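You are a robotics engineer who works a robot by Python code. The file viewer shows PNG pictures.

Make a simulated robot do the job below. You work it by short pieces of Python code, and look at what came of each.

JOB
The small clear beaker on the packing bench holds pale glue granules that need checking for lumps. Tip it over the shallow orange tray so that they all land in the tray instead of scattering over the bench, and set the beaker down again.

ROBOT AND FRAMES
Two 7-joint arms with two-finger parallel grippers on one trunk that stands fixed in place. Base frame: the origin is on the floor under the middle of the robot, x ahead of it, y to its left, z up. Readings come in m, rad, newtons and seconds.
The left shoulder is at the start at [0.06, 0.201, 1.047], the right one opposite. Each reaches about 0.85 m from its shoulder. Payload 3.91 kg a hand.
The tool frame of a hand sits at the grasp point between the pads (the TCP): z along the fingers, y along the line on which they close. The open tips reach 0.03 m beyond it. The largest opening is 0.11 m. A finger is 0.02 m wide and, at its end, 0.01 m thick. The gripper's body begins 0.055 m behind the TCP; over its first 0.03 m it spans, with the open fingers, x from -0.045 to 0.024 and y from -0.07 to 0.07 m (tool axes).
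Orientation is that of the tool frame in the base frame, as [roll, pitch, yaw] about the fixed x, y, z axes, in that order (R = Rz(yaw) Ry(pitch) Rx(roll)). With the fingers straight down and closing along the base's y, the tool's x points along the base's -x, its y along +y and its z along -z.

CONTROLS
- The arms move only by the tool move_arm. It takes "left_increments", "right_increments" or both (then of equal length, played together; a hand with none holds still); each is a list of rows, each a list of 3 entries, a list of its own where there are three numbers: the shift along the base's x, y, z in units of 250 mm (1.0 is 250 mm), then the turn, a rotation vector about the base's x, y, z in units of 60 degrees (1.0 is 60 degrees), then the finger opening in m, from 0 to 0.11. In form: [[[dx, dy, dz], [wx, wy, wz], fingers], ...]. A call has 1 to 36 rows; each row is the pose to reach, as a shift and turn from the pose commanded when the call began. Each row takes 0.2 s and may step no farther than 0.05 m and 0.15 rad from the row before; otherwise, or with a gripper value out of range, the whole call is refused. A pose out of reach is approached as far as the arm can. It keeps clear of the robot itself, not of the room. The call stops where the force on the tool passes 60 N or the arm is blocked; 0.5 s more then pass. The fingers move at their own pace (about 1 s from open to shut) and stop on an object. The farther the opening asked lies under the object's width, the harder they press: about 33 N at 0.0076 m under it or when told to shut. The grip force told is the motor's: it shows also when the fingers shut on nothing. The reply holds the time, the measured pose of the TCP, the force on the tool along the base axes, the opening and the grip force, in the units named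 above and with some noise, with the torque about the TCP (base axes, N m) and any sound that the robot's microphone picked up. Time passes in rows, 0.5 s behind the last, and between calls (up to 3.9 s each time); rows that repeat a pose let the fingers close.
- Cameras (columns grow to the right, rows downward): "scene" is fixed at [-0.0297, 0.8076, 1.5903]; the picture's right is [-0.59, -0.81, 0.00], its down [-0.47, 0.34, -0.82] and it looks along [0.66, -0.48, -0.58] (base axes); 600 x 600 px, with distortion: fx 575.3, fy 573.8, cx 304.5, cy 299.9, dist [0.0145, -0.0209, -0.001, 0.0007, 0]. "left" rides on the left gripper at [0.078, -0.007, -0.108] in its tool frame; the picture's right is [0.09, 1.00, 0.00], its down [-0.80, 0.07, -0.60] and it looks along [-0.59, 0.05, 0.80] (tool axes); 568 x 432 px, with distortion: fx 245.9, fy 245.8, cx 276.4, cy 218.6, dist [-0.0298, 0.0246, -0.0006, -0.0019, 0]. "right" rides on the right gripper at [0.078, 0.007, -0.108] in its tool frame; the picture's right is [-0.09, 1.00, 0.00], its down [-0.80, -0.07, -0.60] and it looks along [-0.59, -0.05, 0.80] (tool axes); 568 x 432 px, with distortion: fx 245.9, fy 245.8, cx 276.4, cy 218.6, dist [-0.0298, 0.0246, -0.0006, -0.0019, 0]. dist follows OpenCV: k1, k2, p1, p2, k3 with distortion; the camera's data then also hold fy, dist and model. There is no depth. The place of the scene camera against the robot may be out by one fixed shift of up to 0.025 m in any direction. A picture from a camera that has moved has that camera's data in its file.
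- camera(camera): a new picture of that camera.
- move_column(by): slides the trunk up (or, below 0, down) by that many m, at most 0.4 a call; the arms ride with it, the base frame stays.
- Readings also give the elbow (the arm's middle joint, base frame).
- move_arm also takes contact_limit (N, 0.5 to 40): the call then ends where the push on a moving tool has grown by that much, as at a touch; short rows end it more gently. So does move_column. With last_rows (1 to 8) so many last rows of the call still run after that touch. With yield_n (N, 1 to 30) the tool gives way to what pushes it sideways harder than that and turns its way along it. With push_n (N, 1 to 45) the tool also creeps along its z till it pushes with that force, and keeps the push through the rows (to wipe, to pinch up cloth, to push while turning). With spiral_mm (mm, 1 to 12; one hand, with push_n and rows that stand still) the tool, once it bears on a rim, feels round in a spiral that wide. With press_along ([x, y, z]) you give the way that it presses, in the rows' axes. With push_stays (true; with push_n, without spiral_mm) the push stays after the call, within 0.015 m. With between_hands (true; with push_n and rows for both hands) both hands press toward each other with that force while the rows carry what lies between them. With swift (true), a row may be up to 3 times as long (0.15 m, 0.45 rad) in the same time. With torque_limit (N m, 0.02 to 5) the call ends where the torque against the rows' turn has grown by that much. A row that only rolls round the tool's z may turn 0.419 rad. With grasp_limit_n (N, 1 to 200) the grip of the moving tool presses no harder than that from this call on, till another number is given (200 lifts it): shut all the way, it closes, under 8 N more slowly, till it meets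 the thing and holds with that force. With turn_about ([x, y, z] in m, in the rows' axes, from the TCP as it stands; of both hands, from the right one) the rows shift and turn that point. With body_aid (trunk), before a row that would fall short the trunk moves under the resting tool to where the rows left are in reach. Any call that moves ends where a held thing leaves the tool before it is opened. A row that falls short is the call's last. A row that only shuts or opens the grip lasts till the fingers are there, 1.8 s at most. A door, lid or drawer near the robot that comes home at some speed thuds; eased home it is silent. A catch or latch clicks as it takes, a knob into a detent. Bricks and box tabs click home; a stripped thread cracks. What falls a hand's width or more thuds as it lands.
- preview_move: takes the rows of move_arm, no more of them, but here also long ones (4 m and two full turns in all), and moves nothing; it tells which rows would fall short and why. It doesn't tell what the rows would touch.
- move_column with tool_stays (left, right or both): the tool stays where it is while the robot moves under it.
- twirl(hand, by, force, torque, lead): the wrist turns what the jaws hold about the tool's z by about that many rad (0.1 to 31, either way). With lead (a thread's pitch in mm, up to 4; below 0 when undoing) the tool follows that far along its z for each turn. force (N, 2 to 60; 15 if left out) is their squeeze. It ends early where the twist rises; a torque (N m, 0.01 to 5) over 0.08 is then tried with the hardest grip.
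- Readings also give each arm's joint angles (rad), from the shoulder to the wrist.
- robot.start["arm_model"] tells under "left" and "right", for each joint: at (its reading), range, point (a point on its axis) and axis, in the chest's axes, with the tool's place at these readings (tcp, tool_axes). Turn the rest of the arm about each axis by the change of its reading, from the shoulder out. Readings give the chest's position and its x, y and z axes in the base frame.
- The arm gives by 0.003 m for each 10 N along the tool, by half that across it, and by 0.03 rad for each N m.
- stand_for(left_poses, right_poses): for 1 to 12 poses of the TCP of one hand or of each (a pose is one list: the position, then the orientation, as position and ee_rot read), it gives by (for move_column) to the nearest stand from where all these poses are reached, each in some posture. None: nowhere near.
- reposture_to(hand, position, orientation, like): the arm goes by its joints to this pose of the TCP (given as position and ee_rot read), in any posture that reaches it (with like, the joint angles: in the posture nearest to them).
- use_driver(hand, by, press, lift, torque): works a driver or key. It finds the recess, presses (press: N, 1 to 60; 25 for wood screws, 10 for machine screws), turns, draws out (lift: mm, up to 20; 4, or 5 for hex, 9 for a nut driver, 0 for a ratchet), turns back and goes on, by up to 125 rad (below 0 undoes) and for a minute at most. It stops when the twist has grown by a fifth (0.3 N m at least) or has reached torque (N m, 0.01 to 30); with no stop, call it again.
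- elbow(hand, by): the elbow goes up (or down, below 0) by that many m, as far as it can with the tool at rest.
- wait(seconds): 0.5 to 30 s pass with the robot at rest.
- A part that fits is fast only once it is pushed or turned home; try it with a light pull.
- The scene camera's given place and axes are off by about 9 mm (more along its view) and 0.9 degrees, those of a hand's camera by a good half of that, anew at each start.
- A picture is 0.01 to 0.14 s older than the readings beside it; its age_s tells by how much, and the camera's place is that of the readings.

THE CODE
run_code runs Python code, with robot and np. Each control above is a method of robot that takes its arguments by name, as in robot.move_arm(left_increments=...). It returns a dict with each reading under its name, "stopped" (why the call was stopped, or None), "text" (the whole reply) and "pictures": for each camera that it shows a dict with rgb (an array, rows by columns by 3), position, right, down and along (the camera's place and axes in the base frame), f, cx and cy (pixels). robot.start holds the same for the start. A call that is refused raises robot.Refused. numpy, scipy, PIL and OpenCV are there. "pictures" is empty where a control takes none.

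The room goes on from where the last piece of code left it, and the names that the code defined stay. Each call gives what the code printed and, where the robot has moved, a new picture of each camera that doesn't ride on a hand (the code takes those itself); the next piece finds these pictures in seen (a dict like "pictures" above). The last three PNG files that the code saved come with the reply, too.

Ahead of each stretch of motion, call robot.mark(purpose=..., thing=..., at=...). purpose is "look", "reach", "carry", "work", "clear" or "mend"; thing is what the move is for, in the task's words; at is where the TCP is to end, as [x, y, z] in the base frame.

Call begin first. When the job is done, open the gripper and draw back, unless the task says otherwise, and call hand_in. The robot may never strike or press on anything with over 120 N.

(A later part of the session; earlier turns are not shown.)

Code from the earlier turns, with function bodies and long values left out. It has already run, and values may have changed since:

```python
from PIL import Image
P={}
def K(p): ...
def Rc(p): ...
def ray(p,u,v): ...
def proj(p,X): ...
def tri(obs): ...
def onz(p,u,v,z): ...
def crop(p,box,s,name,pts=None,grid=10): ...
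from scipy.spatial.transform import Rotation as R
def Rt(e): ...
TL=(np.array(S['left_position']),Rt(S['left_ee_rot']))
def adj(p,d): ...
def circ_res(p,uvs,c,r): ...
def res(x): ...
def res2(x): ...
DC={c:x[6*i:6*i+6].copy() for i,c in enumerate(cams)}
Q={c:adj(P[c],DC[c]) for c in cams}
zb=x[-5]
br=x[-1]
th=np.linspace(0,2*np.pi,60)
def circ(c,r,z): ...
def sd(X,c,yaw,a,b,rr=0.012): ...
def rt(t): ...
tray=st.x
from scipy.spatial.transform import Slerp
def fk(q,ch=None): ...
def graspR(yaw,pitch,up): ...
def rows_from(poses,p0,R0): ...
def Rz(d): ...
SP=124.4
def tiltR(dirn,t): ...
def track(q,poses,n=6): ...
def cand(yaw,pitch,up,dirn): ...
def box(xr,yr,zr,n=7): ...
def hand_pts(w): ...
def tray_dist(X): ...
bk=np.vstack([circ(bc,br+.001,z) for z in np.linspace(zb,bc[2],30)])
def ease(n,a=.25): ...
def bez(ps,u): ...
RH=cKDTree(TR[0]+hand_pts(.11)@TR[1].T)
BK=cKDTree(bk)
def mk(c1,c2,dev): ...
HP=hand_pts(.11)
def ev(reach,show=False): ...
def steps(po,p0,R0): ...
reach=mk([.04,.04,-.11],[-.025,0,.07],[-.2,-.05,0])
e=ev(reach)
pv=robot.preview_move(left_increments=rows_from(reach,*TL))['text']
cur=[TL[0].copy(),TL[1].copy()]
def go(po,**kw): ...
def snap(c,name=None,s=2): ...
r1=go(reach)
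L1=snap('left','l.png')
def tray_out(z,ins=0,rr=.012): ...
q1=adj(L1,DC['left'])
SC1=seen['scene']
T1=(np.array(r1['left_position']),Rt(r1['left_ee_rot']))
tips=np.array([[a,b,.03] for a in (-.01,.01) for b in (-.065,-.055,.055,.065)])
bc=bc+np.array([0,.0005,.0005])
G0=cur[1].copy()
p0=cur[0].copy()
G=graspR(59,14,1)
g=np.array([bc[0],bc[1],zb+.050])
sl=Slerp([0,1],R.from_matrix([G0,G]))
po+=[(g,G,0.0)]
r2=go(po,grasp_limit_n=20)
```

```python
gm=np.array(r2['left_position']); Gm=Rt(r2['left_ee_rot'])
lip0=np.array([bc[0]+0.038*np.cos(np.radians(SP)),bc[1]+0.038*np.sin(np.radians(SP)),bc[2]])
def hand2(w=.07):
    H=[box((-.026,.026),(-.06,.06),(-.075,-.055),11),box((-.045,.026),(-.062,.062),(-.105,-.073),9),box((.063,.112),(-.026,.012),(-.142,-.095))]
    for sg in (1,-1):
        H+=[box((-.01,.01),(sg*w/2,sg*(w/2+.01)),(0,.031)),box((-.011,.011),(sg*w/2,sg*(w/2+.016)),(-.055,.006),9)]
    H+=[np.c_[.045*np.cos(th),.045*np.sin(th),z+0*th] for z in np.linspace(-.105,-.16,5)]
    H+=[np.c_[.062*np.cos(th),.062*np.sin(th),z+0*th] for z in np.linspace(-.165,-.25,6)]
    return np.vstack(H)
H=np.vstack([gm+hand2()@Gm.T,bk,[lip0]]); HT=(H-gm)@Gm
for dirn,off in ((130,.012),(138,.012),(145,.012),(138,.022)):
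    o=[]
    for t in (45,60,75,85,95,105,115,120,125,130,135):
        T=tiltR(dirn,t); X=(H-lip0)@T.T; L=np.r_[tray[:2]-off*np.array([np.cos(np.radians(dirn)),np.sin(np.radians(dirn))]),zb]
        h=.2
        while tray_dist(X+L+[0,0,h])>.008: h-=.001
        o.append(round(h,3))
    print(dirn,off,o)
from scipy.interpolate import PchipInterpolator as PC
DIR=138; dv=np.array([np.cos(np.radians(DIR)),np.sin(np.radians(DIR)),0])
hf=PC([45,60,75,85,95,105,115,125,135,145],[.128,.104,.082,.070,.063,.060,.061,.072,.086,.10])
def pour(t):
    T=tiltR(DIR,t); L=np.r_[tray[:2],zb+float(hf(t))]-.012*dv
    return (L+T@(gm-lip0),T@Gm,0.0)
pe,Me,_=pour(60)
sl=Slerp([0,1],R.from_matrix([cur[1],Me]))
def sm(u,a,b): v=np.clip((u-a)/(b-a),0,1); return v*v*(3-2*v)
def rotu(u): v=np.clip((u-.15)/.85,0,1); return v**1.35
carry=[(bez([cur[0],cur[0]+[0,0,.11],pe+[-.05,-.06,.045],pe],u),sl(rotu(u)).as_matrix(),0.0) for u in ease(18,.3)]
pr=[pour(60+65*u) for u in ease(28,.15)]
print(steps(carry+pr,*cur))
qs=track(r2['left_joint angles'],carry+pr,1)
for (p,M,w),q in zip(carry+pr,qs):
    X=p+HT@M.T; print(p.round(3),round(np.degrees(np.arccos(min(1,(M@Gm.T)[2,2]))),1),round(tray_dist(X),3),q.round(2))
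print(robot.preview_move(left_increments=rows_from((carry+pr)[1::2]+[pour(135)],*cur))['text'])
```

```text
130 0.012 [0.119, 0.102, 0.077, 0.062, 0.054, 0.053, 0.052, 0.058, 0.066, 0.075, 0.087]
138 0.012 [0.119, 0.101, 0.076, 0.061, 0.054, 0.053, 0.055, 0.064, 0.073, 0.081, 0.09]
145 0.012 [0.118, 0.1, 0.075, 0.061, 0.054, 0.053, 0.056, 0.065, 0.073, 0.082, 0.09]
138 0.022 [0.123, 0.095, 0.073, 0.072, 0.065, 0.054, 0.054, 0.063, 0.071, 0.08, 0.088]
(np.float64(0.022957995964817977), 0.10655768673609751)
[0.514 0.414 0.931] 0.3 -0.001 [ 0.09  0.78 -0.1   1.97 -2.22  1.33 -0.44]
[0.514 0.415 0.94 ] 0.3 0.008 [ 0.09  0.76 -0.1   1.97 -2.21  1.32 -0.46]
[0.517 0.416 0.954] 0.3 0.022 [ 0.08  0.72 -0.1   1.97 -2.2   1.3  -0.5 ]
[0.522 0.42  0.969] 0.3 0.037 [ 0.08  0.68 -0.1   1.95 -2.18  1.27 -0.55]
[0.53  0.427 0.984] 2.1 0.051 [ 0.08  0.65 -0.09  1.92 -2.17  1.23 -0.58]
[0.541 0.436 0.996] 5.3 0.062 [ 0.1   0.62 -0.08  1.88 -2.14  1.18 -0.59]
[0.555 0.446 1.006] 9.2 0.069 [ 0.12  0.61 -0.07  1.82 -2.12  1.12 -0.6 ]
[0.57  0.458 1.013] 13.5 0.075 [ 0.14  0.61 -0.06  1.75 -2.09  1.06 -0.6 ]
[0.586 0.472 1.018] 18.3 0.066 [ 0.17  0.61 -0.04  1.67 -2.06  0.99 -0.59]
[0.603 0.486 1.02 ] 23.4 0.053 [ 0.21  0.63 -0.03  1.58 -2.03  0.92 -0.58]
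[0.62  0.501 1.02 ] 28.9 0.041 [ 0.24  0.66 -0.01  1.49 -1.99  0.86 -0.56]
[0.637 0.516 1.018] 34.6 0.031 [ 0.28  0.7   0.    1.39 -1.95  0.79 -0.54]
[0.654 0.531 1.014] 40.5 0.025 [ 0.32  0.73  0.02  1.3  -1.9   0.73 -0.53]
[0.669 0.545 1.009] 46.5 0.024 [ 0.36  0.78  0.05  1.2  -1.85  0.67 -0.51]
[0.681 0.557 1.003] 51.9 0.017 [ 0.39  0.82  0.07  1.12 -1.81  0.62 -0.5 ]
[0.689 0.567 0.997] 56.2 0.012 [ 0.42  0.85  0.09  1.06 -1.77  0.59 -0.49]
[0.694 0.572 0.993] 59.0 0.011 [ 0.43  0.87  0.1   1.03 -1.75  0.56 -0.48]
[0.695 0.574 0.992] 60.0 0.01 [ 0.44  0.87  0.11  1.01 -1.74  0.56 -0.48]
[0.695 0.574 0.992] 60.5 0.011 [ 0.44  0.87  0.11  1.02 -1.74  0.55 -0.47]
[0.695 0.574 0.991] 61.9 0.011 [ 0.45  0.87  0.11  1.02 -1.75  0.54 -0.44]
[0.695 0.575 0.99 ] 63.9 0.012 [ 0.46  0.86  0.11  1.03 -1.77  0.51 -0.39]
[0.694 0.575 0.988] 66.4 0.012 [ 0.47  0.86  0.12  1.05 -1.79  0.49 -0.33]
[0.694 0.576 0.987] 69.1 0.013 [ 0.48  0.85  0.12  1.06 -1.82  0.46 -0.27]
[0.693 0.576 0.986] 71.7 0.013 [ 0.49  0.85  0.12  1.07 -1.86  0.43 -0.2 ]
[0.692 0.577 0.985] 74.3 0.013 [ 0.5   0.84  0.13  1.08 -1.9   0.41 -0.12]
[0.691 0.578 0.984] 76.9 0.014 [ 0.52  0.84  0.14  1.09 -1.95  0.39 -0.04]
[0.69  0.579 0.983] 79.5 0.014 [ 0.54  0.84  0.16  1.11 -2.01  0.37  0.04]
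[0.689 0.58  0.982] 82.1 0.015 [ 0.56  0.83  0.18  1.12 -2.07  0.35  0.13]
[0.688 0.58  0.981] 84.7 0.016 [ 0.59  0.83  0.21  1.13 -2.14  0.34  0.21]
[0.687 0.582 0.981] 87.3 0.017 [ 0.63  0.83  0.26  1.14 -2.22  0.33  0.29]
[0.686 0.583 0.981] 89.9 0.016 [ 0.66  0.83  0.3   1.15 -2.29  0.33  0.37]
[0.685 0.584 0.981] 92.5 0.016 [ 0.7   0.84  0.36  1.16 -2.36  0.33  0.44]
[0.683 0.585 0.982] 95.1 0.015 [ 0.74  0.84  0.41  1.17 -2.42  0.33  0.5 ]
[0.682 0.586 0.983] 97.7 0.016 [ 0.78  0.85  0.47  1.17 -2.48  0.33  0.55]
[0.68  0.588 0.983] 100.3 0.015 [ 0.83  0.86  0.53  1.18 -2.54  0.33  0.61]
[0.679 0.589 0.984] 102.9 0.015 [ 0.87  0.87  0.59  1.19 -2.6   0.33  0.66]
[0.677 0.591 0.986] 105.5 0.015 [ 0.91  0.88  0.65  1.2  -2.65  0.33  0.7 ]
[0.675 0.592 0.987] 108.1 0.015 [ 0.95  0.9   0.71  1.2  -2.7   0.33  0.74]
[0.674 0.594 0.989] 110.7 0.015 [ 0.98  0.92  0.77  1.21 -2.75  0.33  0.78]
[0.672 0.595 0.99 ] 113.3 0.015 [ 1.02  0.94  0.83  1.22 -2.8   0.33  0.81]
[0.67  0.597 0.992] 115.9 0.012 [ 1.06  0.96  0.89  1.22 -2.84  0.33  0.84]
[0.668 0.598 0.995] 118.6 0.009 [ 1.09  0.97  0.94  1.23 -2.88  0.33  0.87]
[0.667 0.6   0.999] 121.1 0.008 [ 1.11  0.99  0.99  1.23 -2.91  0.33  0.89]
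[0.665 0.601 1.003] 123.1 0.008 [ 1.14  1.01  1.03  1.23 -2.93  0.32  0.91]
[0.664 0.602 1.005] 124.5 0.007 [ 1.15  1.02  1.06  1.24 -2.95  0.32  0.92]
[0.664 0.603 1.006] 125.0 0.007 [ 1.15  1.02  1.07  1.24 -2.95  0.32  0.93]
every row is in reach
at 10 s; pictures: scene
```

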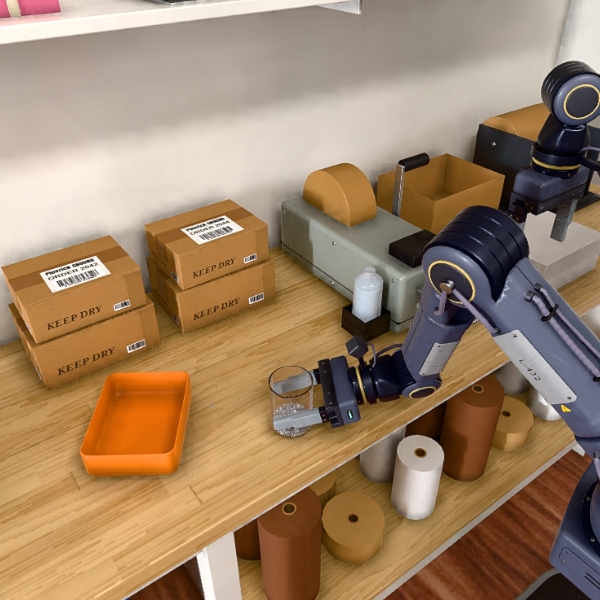

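```python
DIR=132; dv=np.array([np.cos(np.radians(DIR)),np.sin(np.radians(DIR)),0])
hf=PC([45,60,75,85,95,105,115,125,135,145],[.129,.107,.083,.070,.062,.059,.060,.071,.089,.105])
pe,Me,_=pour(55)
sl=Slerp([0,1],R.from_matrix([cur[1],Me]))
carry=[(bez([cur[0],cur[0]+[0,0,.11],pe+[-.05,-.06,.04],pe],u),sl(rotu(u)).as_matrix(),0.0) for u in ease(17,.3)]
print([round(tray_dist(p+HT@M.T),3) for p,M,w in carry+[pour(t) for t in range(60,140,5)]])
pv=robot.preview_move(left_increments=rows_from(carry+[pour(t) for t in range(60,140,5)],*cur))['text']; print(pv); assert 'every row' in pv
gcmd=(cur[0].copy(),cur[1].copy())
robot.mark(purpose='carry',thing='small clear beaker, to over the orange tray',at=[float(v) for v in pe])
r3=go(carry)
def bk_now(r,pts):
    p,M=np.array(r['left_position']),Rt(r['left_ee_rot']); return p+((pts-gm)@Gm)@M.T
rimpts=np.vstack([circ(bc,br,bc[2]),circ(bc,br,zb)])
def look(r,ov=True):
    L=snap('left'); Sx=snap('scene')
    X=np.vstack([bk_now(r,rimpts),tray_out(tray[5])])
    crop(L,(0,0,568,300),2,'l.png',proj(adj(L,DC['left']),X) if ov else None,grid=0)
    crop(Sx,(50,260,330,500),4,'s.png',proj(Q['scene'],X) if ov else None,grid=0)
    return L,Sx
L3,S3=look(r3)
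```

```text
[np.float64(-0.001), np.float64(0.01), np.float64(0.025), np.float64(0.041), np.float64(0.055), np.float64(0.065), np.float64(0.073), np.float64(0.078), np.float64(0.063), np.float64(0.049), np.float64(0.038), np.float64(0.03), np.float64(0.025), np.float64(0.023), np.float64(0.017), np.float64(0.013), np.float64(0.012), np.float64(0.012), np.float64(0.013), np.float64(0.014), np.float64(0.014), np.float64(0.015), np.float64(0.016), np.float64(0.017), np.float64(0.016), np.float64(0.014), np.float64(0.014), np.float64(0.014), np.float64(0.015), np.float64(0.012), np.float64(0.01), np.float64(0.009), np.float64(0.008)]
every row is in reach
time: 13.8
left_position: [0.6895, 0.5685, 0.9962]
left_ee_rot: [2.139, -0.5, 2.037]
left_ft_force: [-0.1, -0.4, -2.0]
left_wrist_torque: [0.01, 0.02, -0.02]
left_width: 0.0694
left_gripper_force: 18.7
left_joint angles: [0.438, 0.813, 0.079, 1.101, -1.773, 0.482, -0.546]
left_elbow: [0.2835, 0.3788, 1.2298]
right_position: [0.3734, 0.0546, 1.1812]
right_ee_rot: [-3.139, -0.002, 3.139]
right_ft_force: [-0.1, 0.4, 0.3]
right_wrist_torque: [-0.02, -0.01, 0.03]
right_width: 0.1099
right_gripper_force: 0.0
right_joint angles: [-0.916, 0.517, -0.099, 1.257, -0.187, 1.628, 0.836]
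right_elbow: [0.1648, -0.1769, 1.3687]
left joints allow a turn about the tool's z of: [2.443, -3.665]
trunk travel left (down, up): [-0.491, 0.099]
chest position: [0.0013, 0.0021, 1.0468]
chest axes: [[1.0, 0.0, -0.0022], [0.0, 1.0, -0.0013], [0.0022, 0.0013, 1.0]]
err [-0.0012  0.0001 -0.0013] [ 0.0014  0.0039 -0.0087]
at 14 s; pictures: scene, l.png, s.png
```

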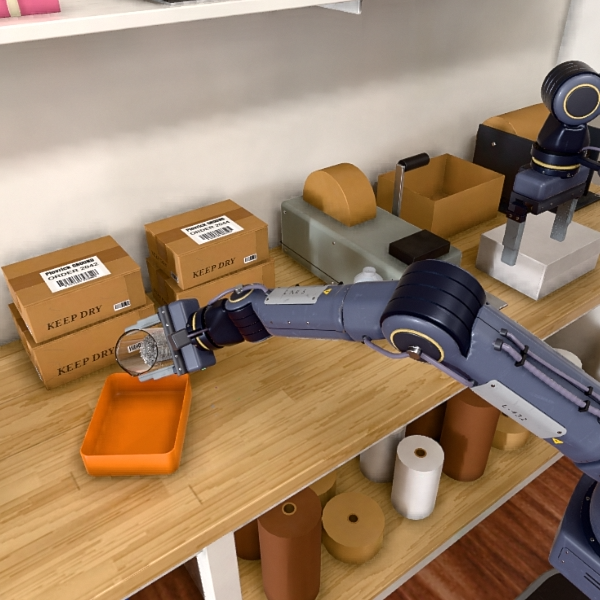

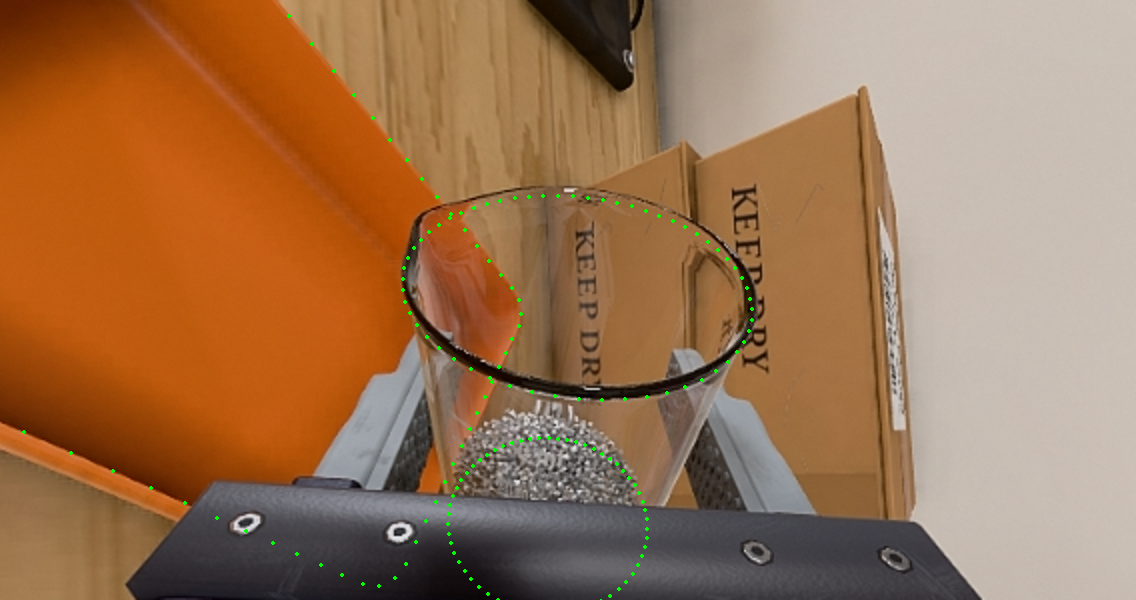

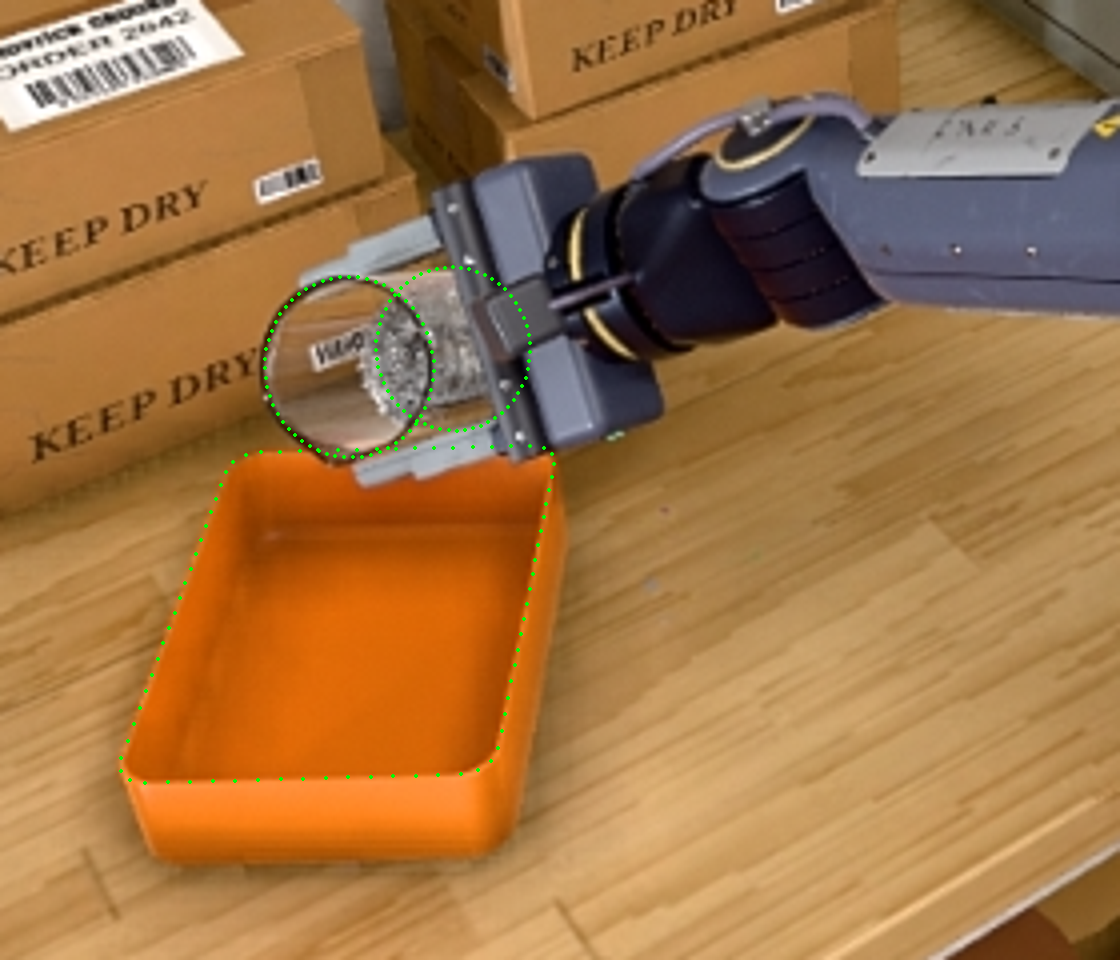

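```python
v=np.interp(np.arange(36),[0,2,7,12,32,35],[1.2,4,4,1.3,1.3,.4]); ts=55+np.cumsum(v)/v.sum()*(122-55); print(ts.round(1))
po=[pour(t) for t in ts]
robot.mark(purpose='work',thing='tip the glue granules from the beaker into the orange tray',at=[float(v) for v in po[-1][0]])
r4=go(po)
L4,S4=look(r4,False)
```

```text
[ 56.2  58.8  62.7  66.7  70.6  74.6  78.5  82.5  85.9  88.8  91.1  92.9  94.2  95.5  96.8  98.1  99.4 100.7 101.9 103.2 104.5 105.8 107.1 108.4
 109.6 110.9 112.2 113.5 114.8 116.1 117.4 118.6 119.9 120.9 121.6 122. ]
time: 21.8
left_position: [0.6627, 0.598, 0.9992]
left_ee_rot: [1.834, 0.637, 2.019]
left_ft_force: [-0.1, 0.1, -0.3]
left_wrist_torque: [-0.04, 0.05, 0.01]
left_width: 0.0693
left_gripper_force: 19.4
left_joint angles: [1.239, 1.133, 1.29, 1.234, -2.609, 0.248, 0.316]
left_elbow: [0.1607, 0.5205, 1.0823]
right_position: [0.3734, 0.0547, 1.1812]
right_ee_rot: [-3.139, -0.002, 3.139]
right_ft_force: [-0.2, 0.9, 0.7]
right_wrist_torque: [0.0, -0.01, 0.01]
right_width: 0.1099
right_gripper_force: 0.1
right_joint angles: [-0.915, 0.518, -0.101, 1.255, -0.187, 1.63, 0.834]
right_elbow: [0.1596, -0.1768, 1.3729]
left joints allow a turn about the tool's z of: [3.665, -4.014]
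trunk travel left (down, up): [-0.491, 0.099]
chest position: [0.0009, 0.0025, 1.0463]
chest axes: [[1.0, 0.0, -0.0018], [0.0, 1.0, -0.0017], [0.0018, 0.0017, 1.0]]
err [-0.001  -0.0005 -0.0003] [ 0.004  -0.0038  0.0006]
at 22 s; pictures: scene, l.png, s.png
```

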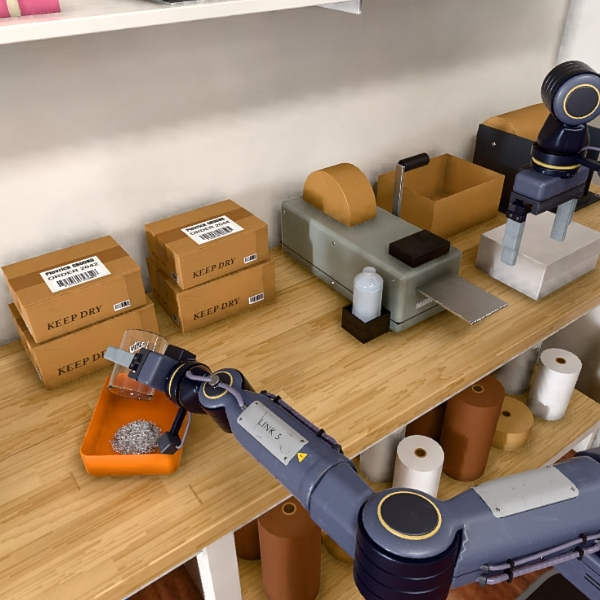

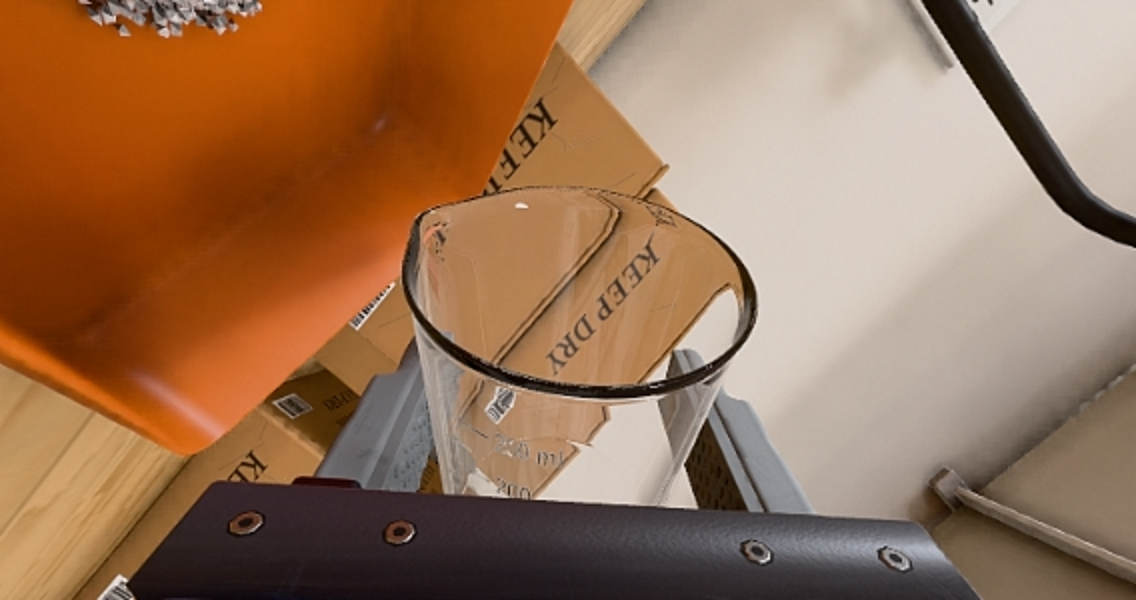

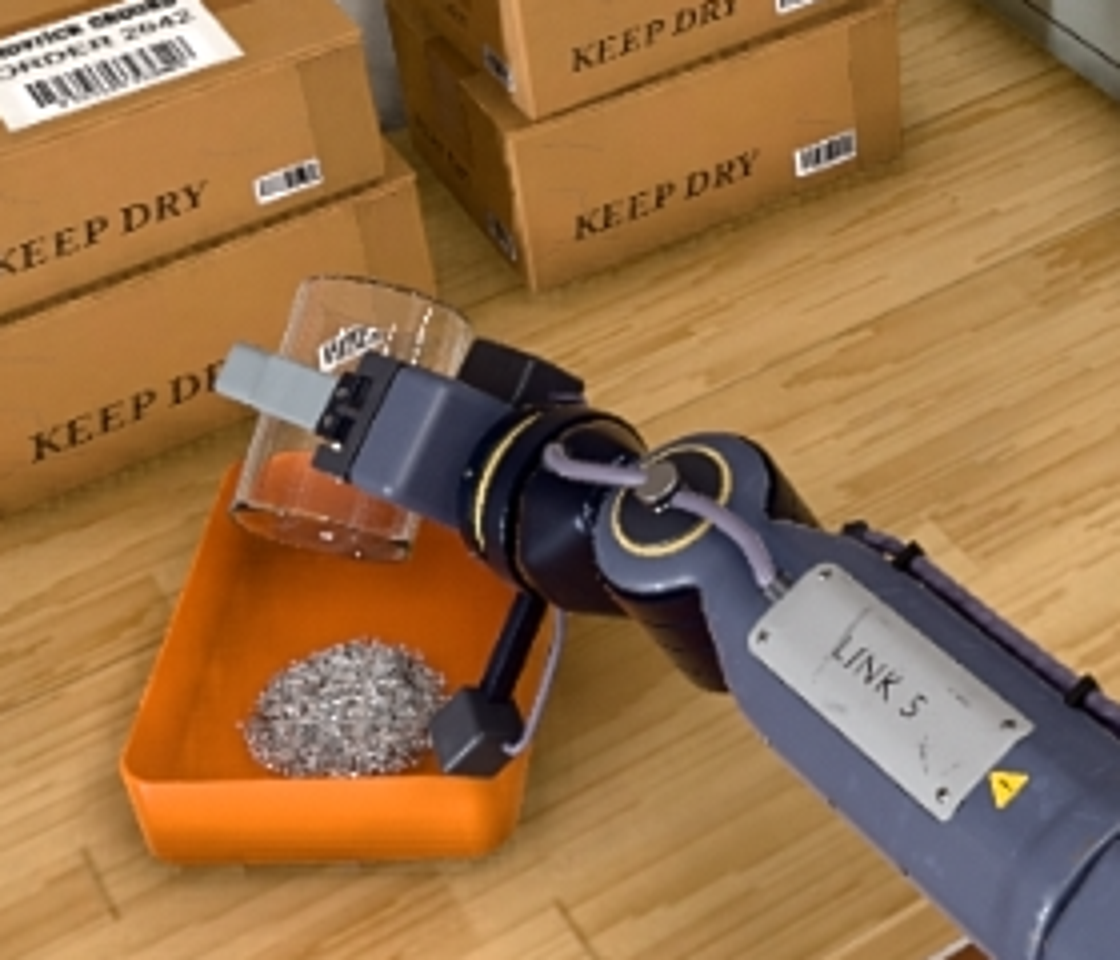

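```python
crop(L4,(180,80,400,260),5,'a.png',grid=0)
crop(S4,(95,315,185,410),10,'b.png',grid=0)
above=gcmd[0]+[0,0,.008]
sl=Slerp([0,1],R.from_matrix([cur[1],gcmd[1]]))
n=24
us=ease(n,.3); ur=np.r_[ease(20,.22),np.ones(n-20)]
back=[(bez([cur[0],cur[0]+[.03,-.01,.04],np.array([.66,.53,1.06]),above+[0,0,.10],above],u),sl(min(1,w)).as_matrix(),0.0) for u,w in zip(us,ur)]
print(steps(back,*cur))
qs=track(r4['left_joint angles'],back,1)
for (p,M,w),q in zip(back,qs):
    X=p+HT@M.T; print(p.round(3),round(np.degrees(np.arccos(min(1,(M@Gm.T)[2,2]))),1),round(tray_dist(X),3),q.round(2),fk(q)[2][3].round(2))
print(robot.preview_move(left_increments=rows_from(back+[(gcmd[0],gcmd[1],0)],*cur))['text'])
```

```text
(np.float64(0.021775035253312914), 0.12664830457870882)
[0.664 0.598 1.   ] 120.7 0.014 [ 1.21  1.11  1.25  1.21 -2.58  0.23  0.31] [0.16 0.52 1.09]
[0.666 0.597 1.003] 117.0 0.023 [ 1.19  1.06  1.18  1.2  -2.54  0.24  0.29] [0.17 0.52 1.11]
[0.669 0.596 1.007] 111.4 0.033 [ 1.14  0.99  1.07  1.2  -2.48  0.24  0.25] [0.18 0.51 1.13]
[0.671 0.593 1.012] 104.6 0.041 [ 1.06  0.92  0.93  1.19 -2.4   0.24  0.19] [0.19 0.49 1.16]
[0.673 0.588 1.018] 97.4 0.048 [ 0.98  0.84  0.78  1.19 -2.3   0.25  0.11] [0.2  0.48 1.19]
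[0.672 0.582 1.024] 90.1 0.052 [ 0.89  0.79  0.65  1.21 -2.2   0.27  0.02] [0.21 0.46 1.21]
[0.669 0.573 1.029] 82.9 0.057 [ 0.81  0.74  0.55  1.23 -2.12  0.31 -0.09] [0.22 0.44 1.23]
[0.664 0.563 1.033] 75.6 0.059 [ 0.75  0.7   0.48  1.27 -2.08  0.37 -0.19] [0.22 0.43 1.24]
[0.657 0.552 1.036] 68.4 0.058 [ 0.7   0.67  0.44  1.32 -2.06  0.44 -0.27] [0.22 0.42 1.25]
[0.647 0.54  1.038] 61.1 0.055 [ 0.65  0.64  0.41  1.38 -2.06  0.52 -0.34] [0.22 0.41 1.26]
[0.636 0.527 1.038] 53.9 0.054 [ 0.61  0.61  0.38  1.44 -2.08  0.61 -0.4 ] [0.22 0.4  1.27]
[0.623 0.513 1.037] 46.6 0.056 [ 0.57  0.59  0.36  1.51 -2.1   0.7  -0.45] [0.22 0.39 1.28]
[0.609 0.498 1.034] 39.4 0.06 [ 0.53  0.57  0.33  1.58 -2.12  0.8  -0.49] [0.22 0.39 1.28]
[0.594 0.484 1.03 ] 32.1 0.067 [ 0.48  0.56  0.31  1.66 -2.14  0.9  -0.54] [0.22 0.38 1.29]
[0.579 0.47  1.024] 24.9 0.077 [ 0.44  0.56  0.29  1.73 -2.16  1.   -0.58] [0.22 0.37 1.29]
[0.564 0.456 1.016] 17.6 0.076 [ 0.4   0.57  0.26  1.79 -2.18  1.1  -0.62] [0.23 0.37 1.29]
[0.549 0.444 1.006] 10.8 0.068 [ 0.36  0.59  0.24  1.85 -2.21  1.2  -0.65] [0.24 0.36 1.29]
[0.537 0.433 0.994] 5.2 0.059 [ 0.33  0.62  0.22  1.9  -2.22  1.29 -0.67] [0.25 0.36 1.28]
[0.527 0.425 0.98 ] 1.5 0.048 [ 0.31  0.66  0.2   1.94 -2.24  1.36 -0.66] [0.26 0.35 1.28]
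[0.52  0.419 0.967] 0.3 0.035 [ 0.3   0.69  0.19  1.96 -2.26  1.4  -0.64] [0.27 0.35 1.27]
[0.516 0.416 0.954] 0.3 0.023 [ 0.3   0.73  0.18  1.97 -2.27  1.43 -0.6 ] [0.27 0.35 1.26]
[0.514 0.415 0.944] 0.3 0.012 [ 0.31  0.75  0.18  1.97 -2.28  1.44 -0.58] [0.28 0.35 1.26]
[0.514 0.414 0.938] 0.3 0.006 [ 0.31  0.77  0.17  1.97 -2.29  1.45 -0.56] [0.28 0.35 1.25]
[0.514 0.414 0.935] 0.3 0.004 [ 0.31  0.78  0.17  1.97 -2.29  1.45 -0.56] [0.28 0.35 1.25]
every row is in reach
at 22 s; pictures: scene, a.png, b.png
```

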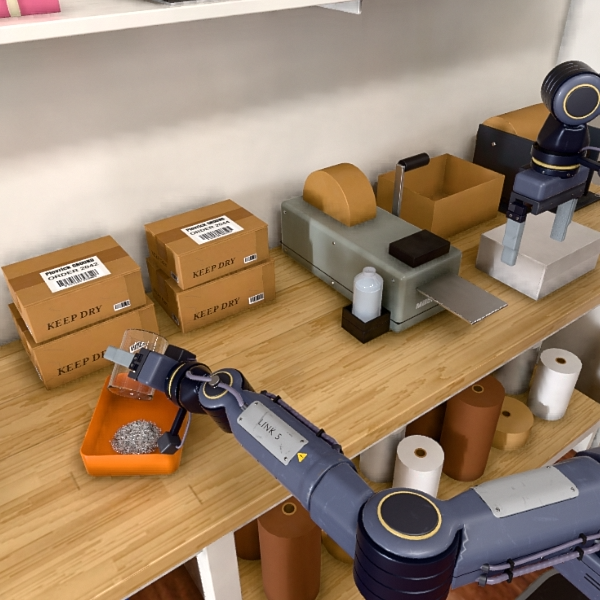

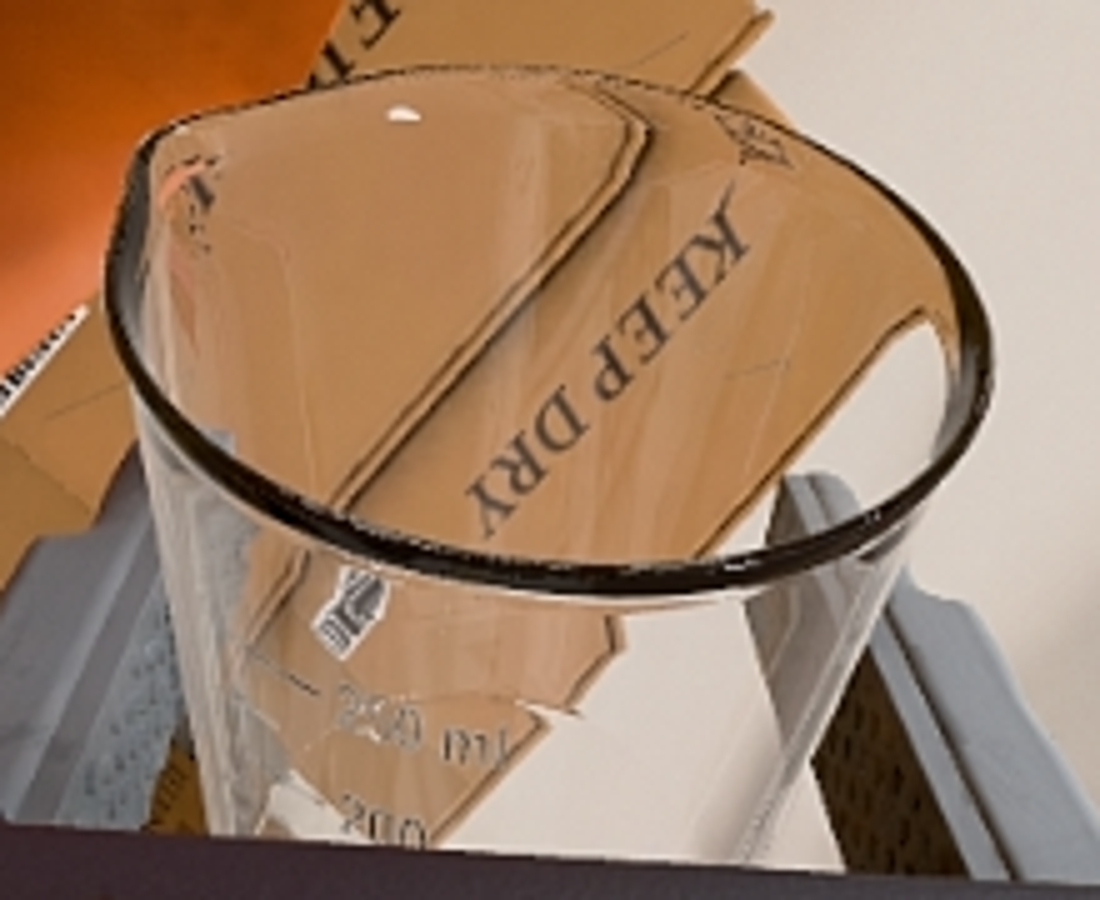

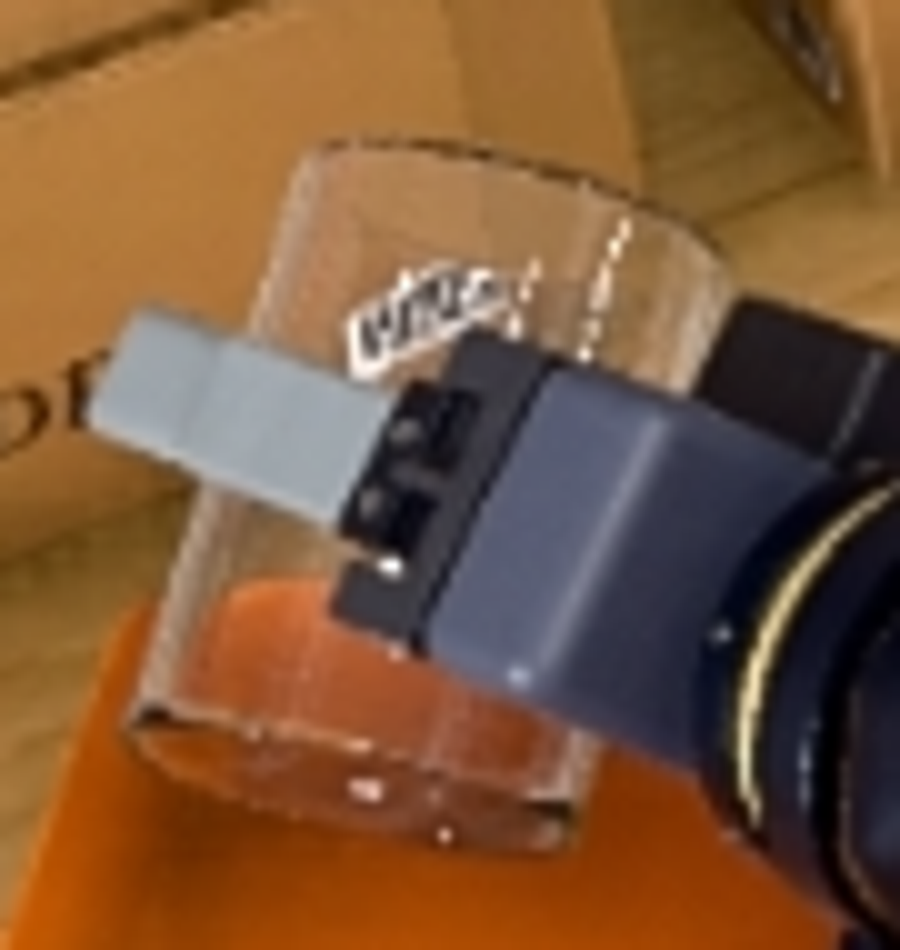

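```python
robot.mark(purpose='carry',thing='small clear beaker, back to its place on the bench',at=[float(v) for v in gcmd[0]])
r5=go(back)
assert not r5['stopped']
r6=go([(gcmd[0]+[0,0,z],gcmd[1],0.0) for z in (.005,.0025,.0005,-.0005)],contact_limit=4)
L6=snap('left','l.png'); crop(snap('scene'),(240,330,400,460),6,'s.png',grid=0)
```

```text
time: 26.8
left_position: [0.5139, 0.4132, 0.9361]
left_ee_rot: [-3.132, -1.316, 1.019]
left_ft_force: [-0.5, -0.3, -1.6]
left_wrist_torque: [0.02, -0.02, 0.01]
left_width: 0.0693
left_gripper_force: 19.2
left_joint angles: [0.374, 0.773, 0.26, 1.986, -2.311, 1.489, -0.593]
left_elbow: [0.2795, 0.3676, 1.2461]
right_position: [0.3734, 0.0546, 1.1812]
right_ee_rot: [-3.139, -0.002, 3.139]
right_ft_force: [-1.2, 0.3, 0.4]
right_wrist_torque: [0.0, 0.0, 0.0]
right_width: 0.1099
right_gripper_force: 0.0
right_joint angles: [-0.916, 0.518, -0.099, 1.255, -0.187, 1.628, 0.836]
right_elbow: [0.1599, -0.1785, 1.3676]
left joints allow a turn about the tool's z of: [2.618, -4.189]
trunk travel left (down, up): [-0.491, 0.099]
chest position: [0.001, 0.0017, 1.047]
chest axes: [[1.0, 0.0, -0.0019], [0.0, 1.0, -0.001], [0.0019, 0.001, 1.0]]
err [ 0.     -0.001   0.0008] [-0.0077  0.0075 -0.0014]
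time: 27.8
left_position: [0.5123, 0.4141, 0.9289]
left_ee_rot: [-3.132, -1.326, 1.018]
left_ft_force: [-1.1, 0.3, 1.6]
left_wrist_torque: [-0.09, 0.12, -0.07]
left_width: 0.0693
left_gripper_force: 19.2
left_joint angles: [0.375, 0.799, 0.248, 1.981, -2.328, 1.501, -0.574]
left_elbow: [0.2851, 0.3675, 1.2387]
right_position: [0.3732, 0.0546, 1.1813]
right_ee_rot: [-3.139, -0.002, 3.139]
right_ft_force: [0.1, -0.5, -1.3]
right_wrist_torque: [0.01, -0.02, 0.0]
right_width: 0.1099
right_gripper_force: 0.1
right_joint angles: [-0.916, 0.52, -0.099, 1.255, -0.187, 1.628, 0.836]
right_elbow: [0.1599, -0.1785, 1.3676]
left joints allow a turn about the tool's z of: [2.793, -4.189]
trunk travel left (down, up): [-0.491, 0.099]
chest position: [0.0009, 0.0017, 1.0471]
chest axes: [[1.0, 0.0, -0.0018], [0.0, 1.0, -0.0009], [0.0018, 0.0009, 1.0]]
err [-0.0016 -0.0001  0.0021] [ 0.0008  0.0022 -0.0024]
at 28 s; pictures: scene, l.png, s.png
```

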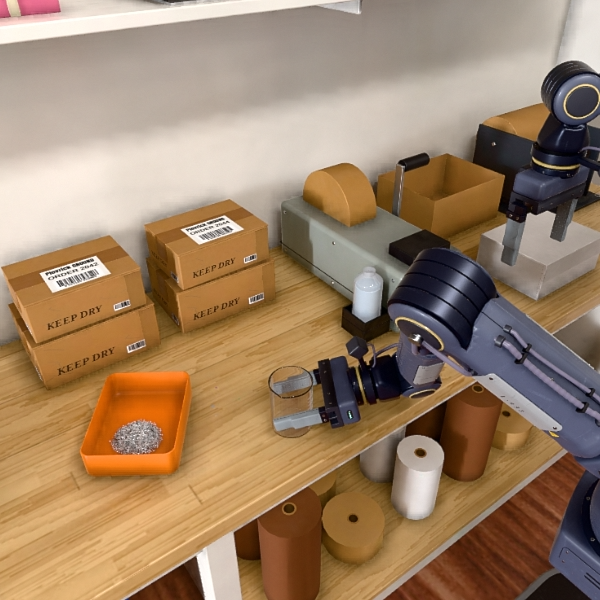

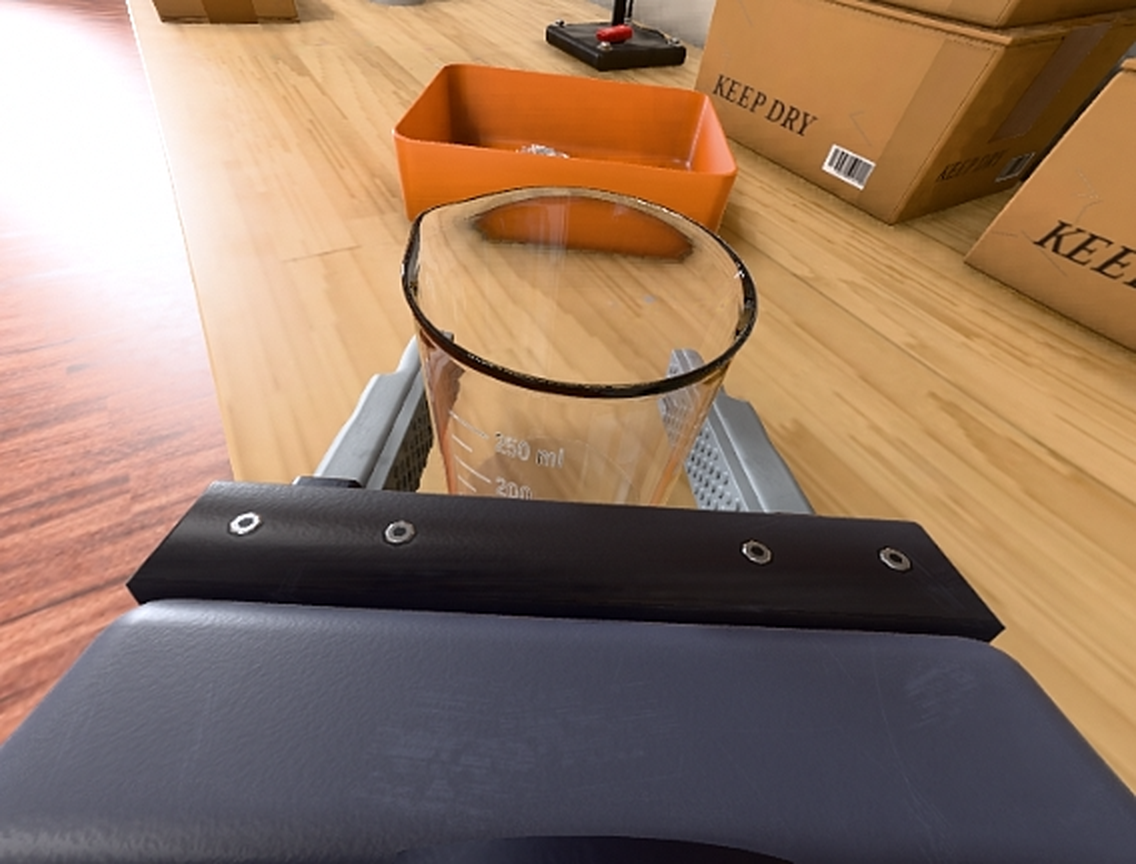

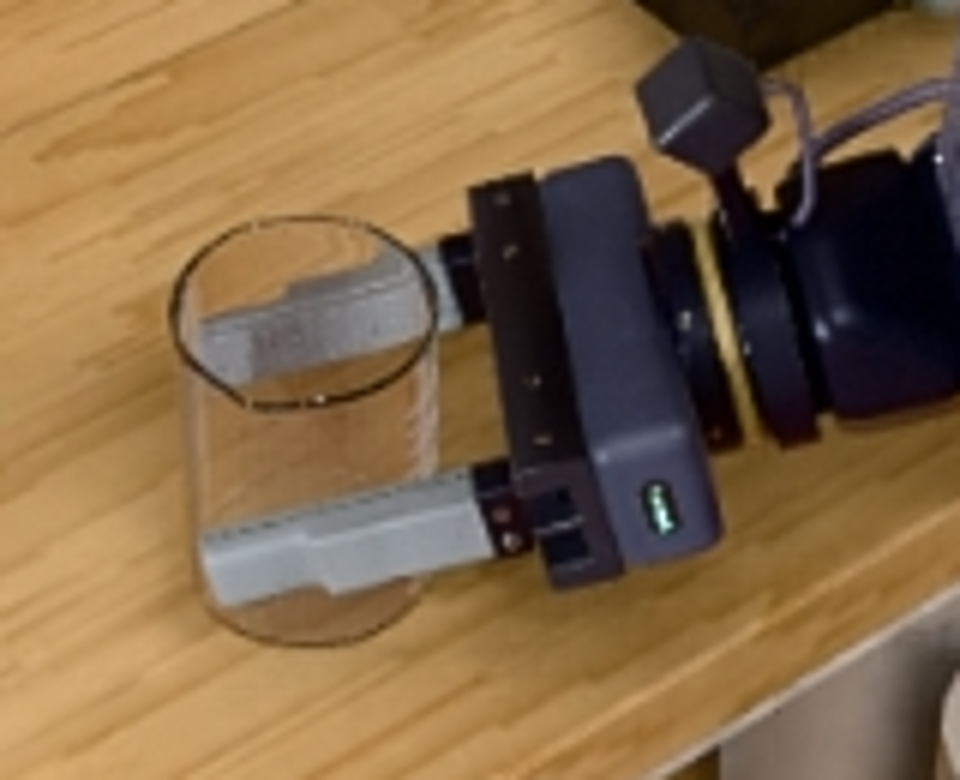

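```python
pf=np.array([.437,.342,.985]); Gf=graspR(45,16,1)
sl=Slerp([0,1],R.from_matrix([cur[1],Gf]))
out=[(cur[0].copy(),cur[1].copy(),.11)]+[(bez([cur[0],cur[0]-.06*graspR(55,14,1)[:,2],pf],u),sl(min(1,u)).as_matrix(),.11) for u in ease(8,.4)]
qs=track(r6['left_joint angles'],out,1); o=[]
for (p,M,w),q in zip(out,qs):
    X=p+HP@M.T; ps=fk(q)[2]; fa=np.linspace(ps[3],ps[5],20)
    o.append([RH.query(X)[0].min(),RH.query(fa)[0].min()-.055,BK.query(X)[0].min(),X[:,2].min()-zb])
print(np.round(o,3)); pv=robot.preview_move(left_increments=rows_from(out,*cur))['text']; print(pv)
assert np.min(o)>.009 and 'every row' in pv
robot.mark(purpose='clear',thing='small clear beaker',at=[float(v) for v in pf])
r7=go(out)
L7=snap('left','l.png'); S7=snap('scene'); crop(S7,(40,330,340,530),4,'s.png',grid=0); crop(P['scene'],(40,330,340,530),4,'s0.png',grid=0)
```

```text
[[0.14  0.132 0.011 0.019]
 [0.136 0.129 0.016 0.021]
 [0.126 0.122 0.018 0.025]
 [0.113 0.113 0.017 0.032]
 [0.099 0.104 0.021 0.042]
 [0.088 0.098 0.03  0.054]
 [0.082 0.094 0.041 0.066]
 [0.081 0.093 0.051 0.076]
 [0.082 0.093 0.055 0.08 ]]
every row is in reach
time: 30.7
left_position: [0.4349, 0.3422, 0.9855]
left_ee_rot: [-3.134, -1.286, 0.78]
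left_ft_force: [0.5, 0.5, -0.5]
left_wrist_torque: [-0.01, -0.01, 0.0]
left_width: 0.1094
left_gripper_force: 0.1
left_joint angles: [0.321, 0.508, 0.358, 2.409, -2.327, 1.492, -0.546]
left_elbow: [0.2166, 0.3537, 1.3035]
right_position: [0.3734, 0.0544, 1.1812]
right_ee_rot: [-3.139, -0.002, 3.139]
right_ft_force: [-0.2, 0.0, 0.7]
right_wrist_torque: [0.01, -0.05, -0.02]
right_width: 0.1099
right_gripper_force: 0.1
right_joint angles: [-0.915, 0.52, -0.101, 1.251, -0.187, 1.63, 0.834]
right_elbow: [0.161, -0.1795, 1.3682]
left joints allow a turn about the tool's z of: [2.618, -4.189]
trunk travel left (down, up): [-0.491, 0.099]
chest position: [0.0019, 0.0007, 1.0483]
chest axes: [[1.0, 0.0, -0.0015], [0.0, 1.0, -0.0008], [0.0015, 0.0008, 1.0]]
err [-0.0021  0.0002  0.0005] [-0.0024  0.0054  0.0019]
at 31 s; pictures: scene, l.png, s.png, s0.png
```

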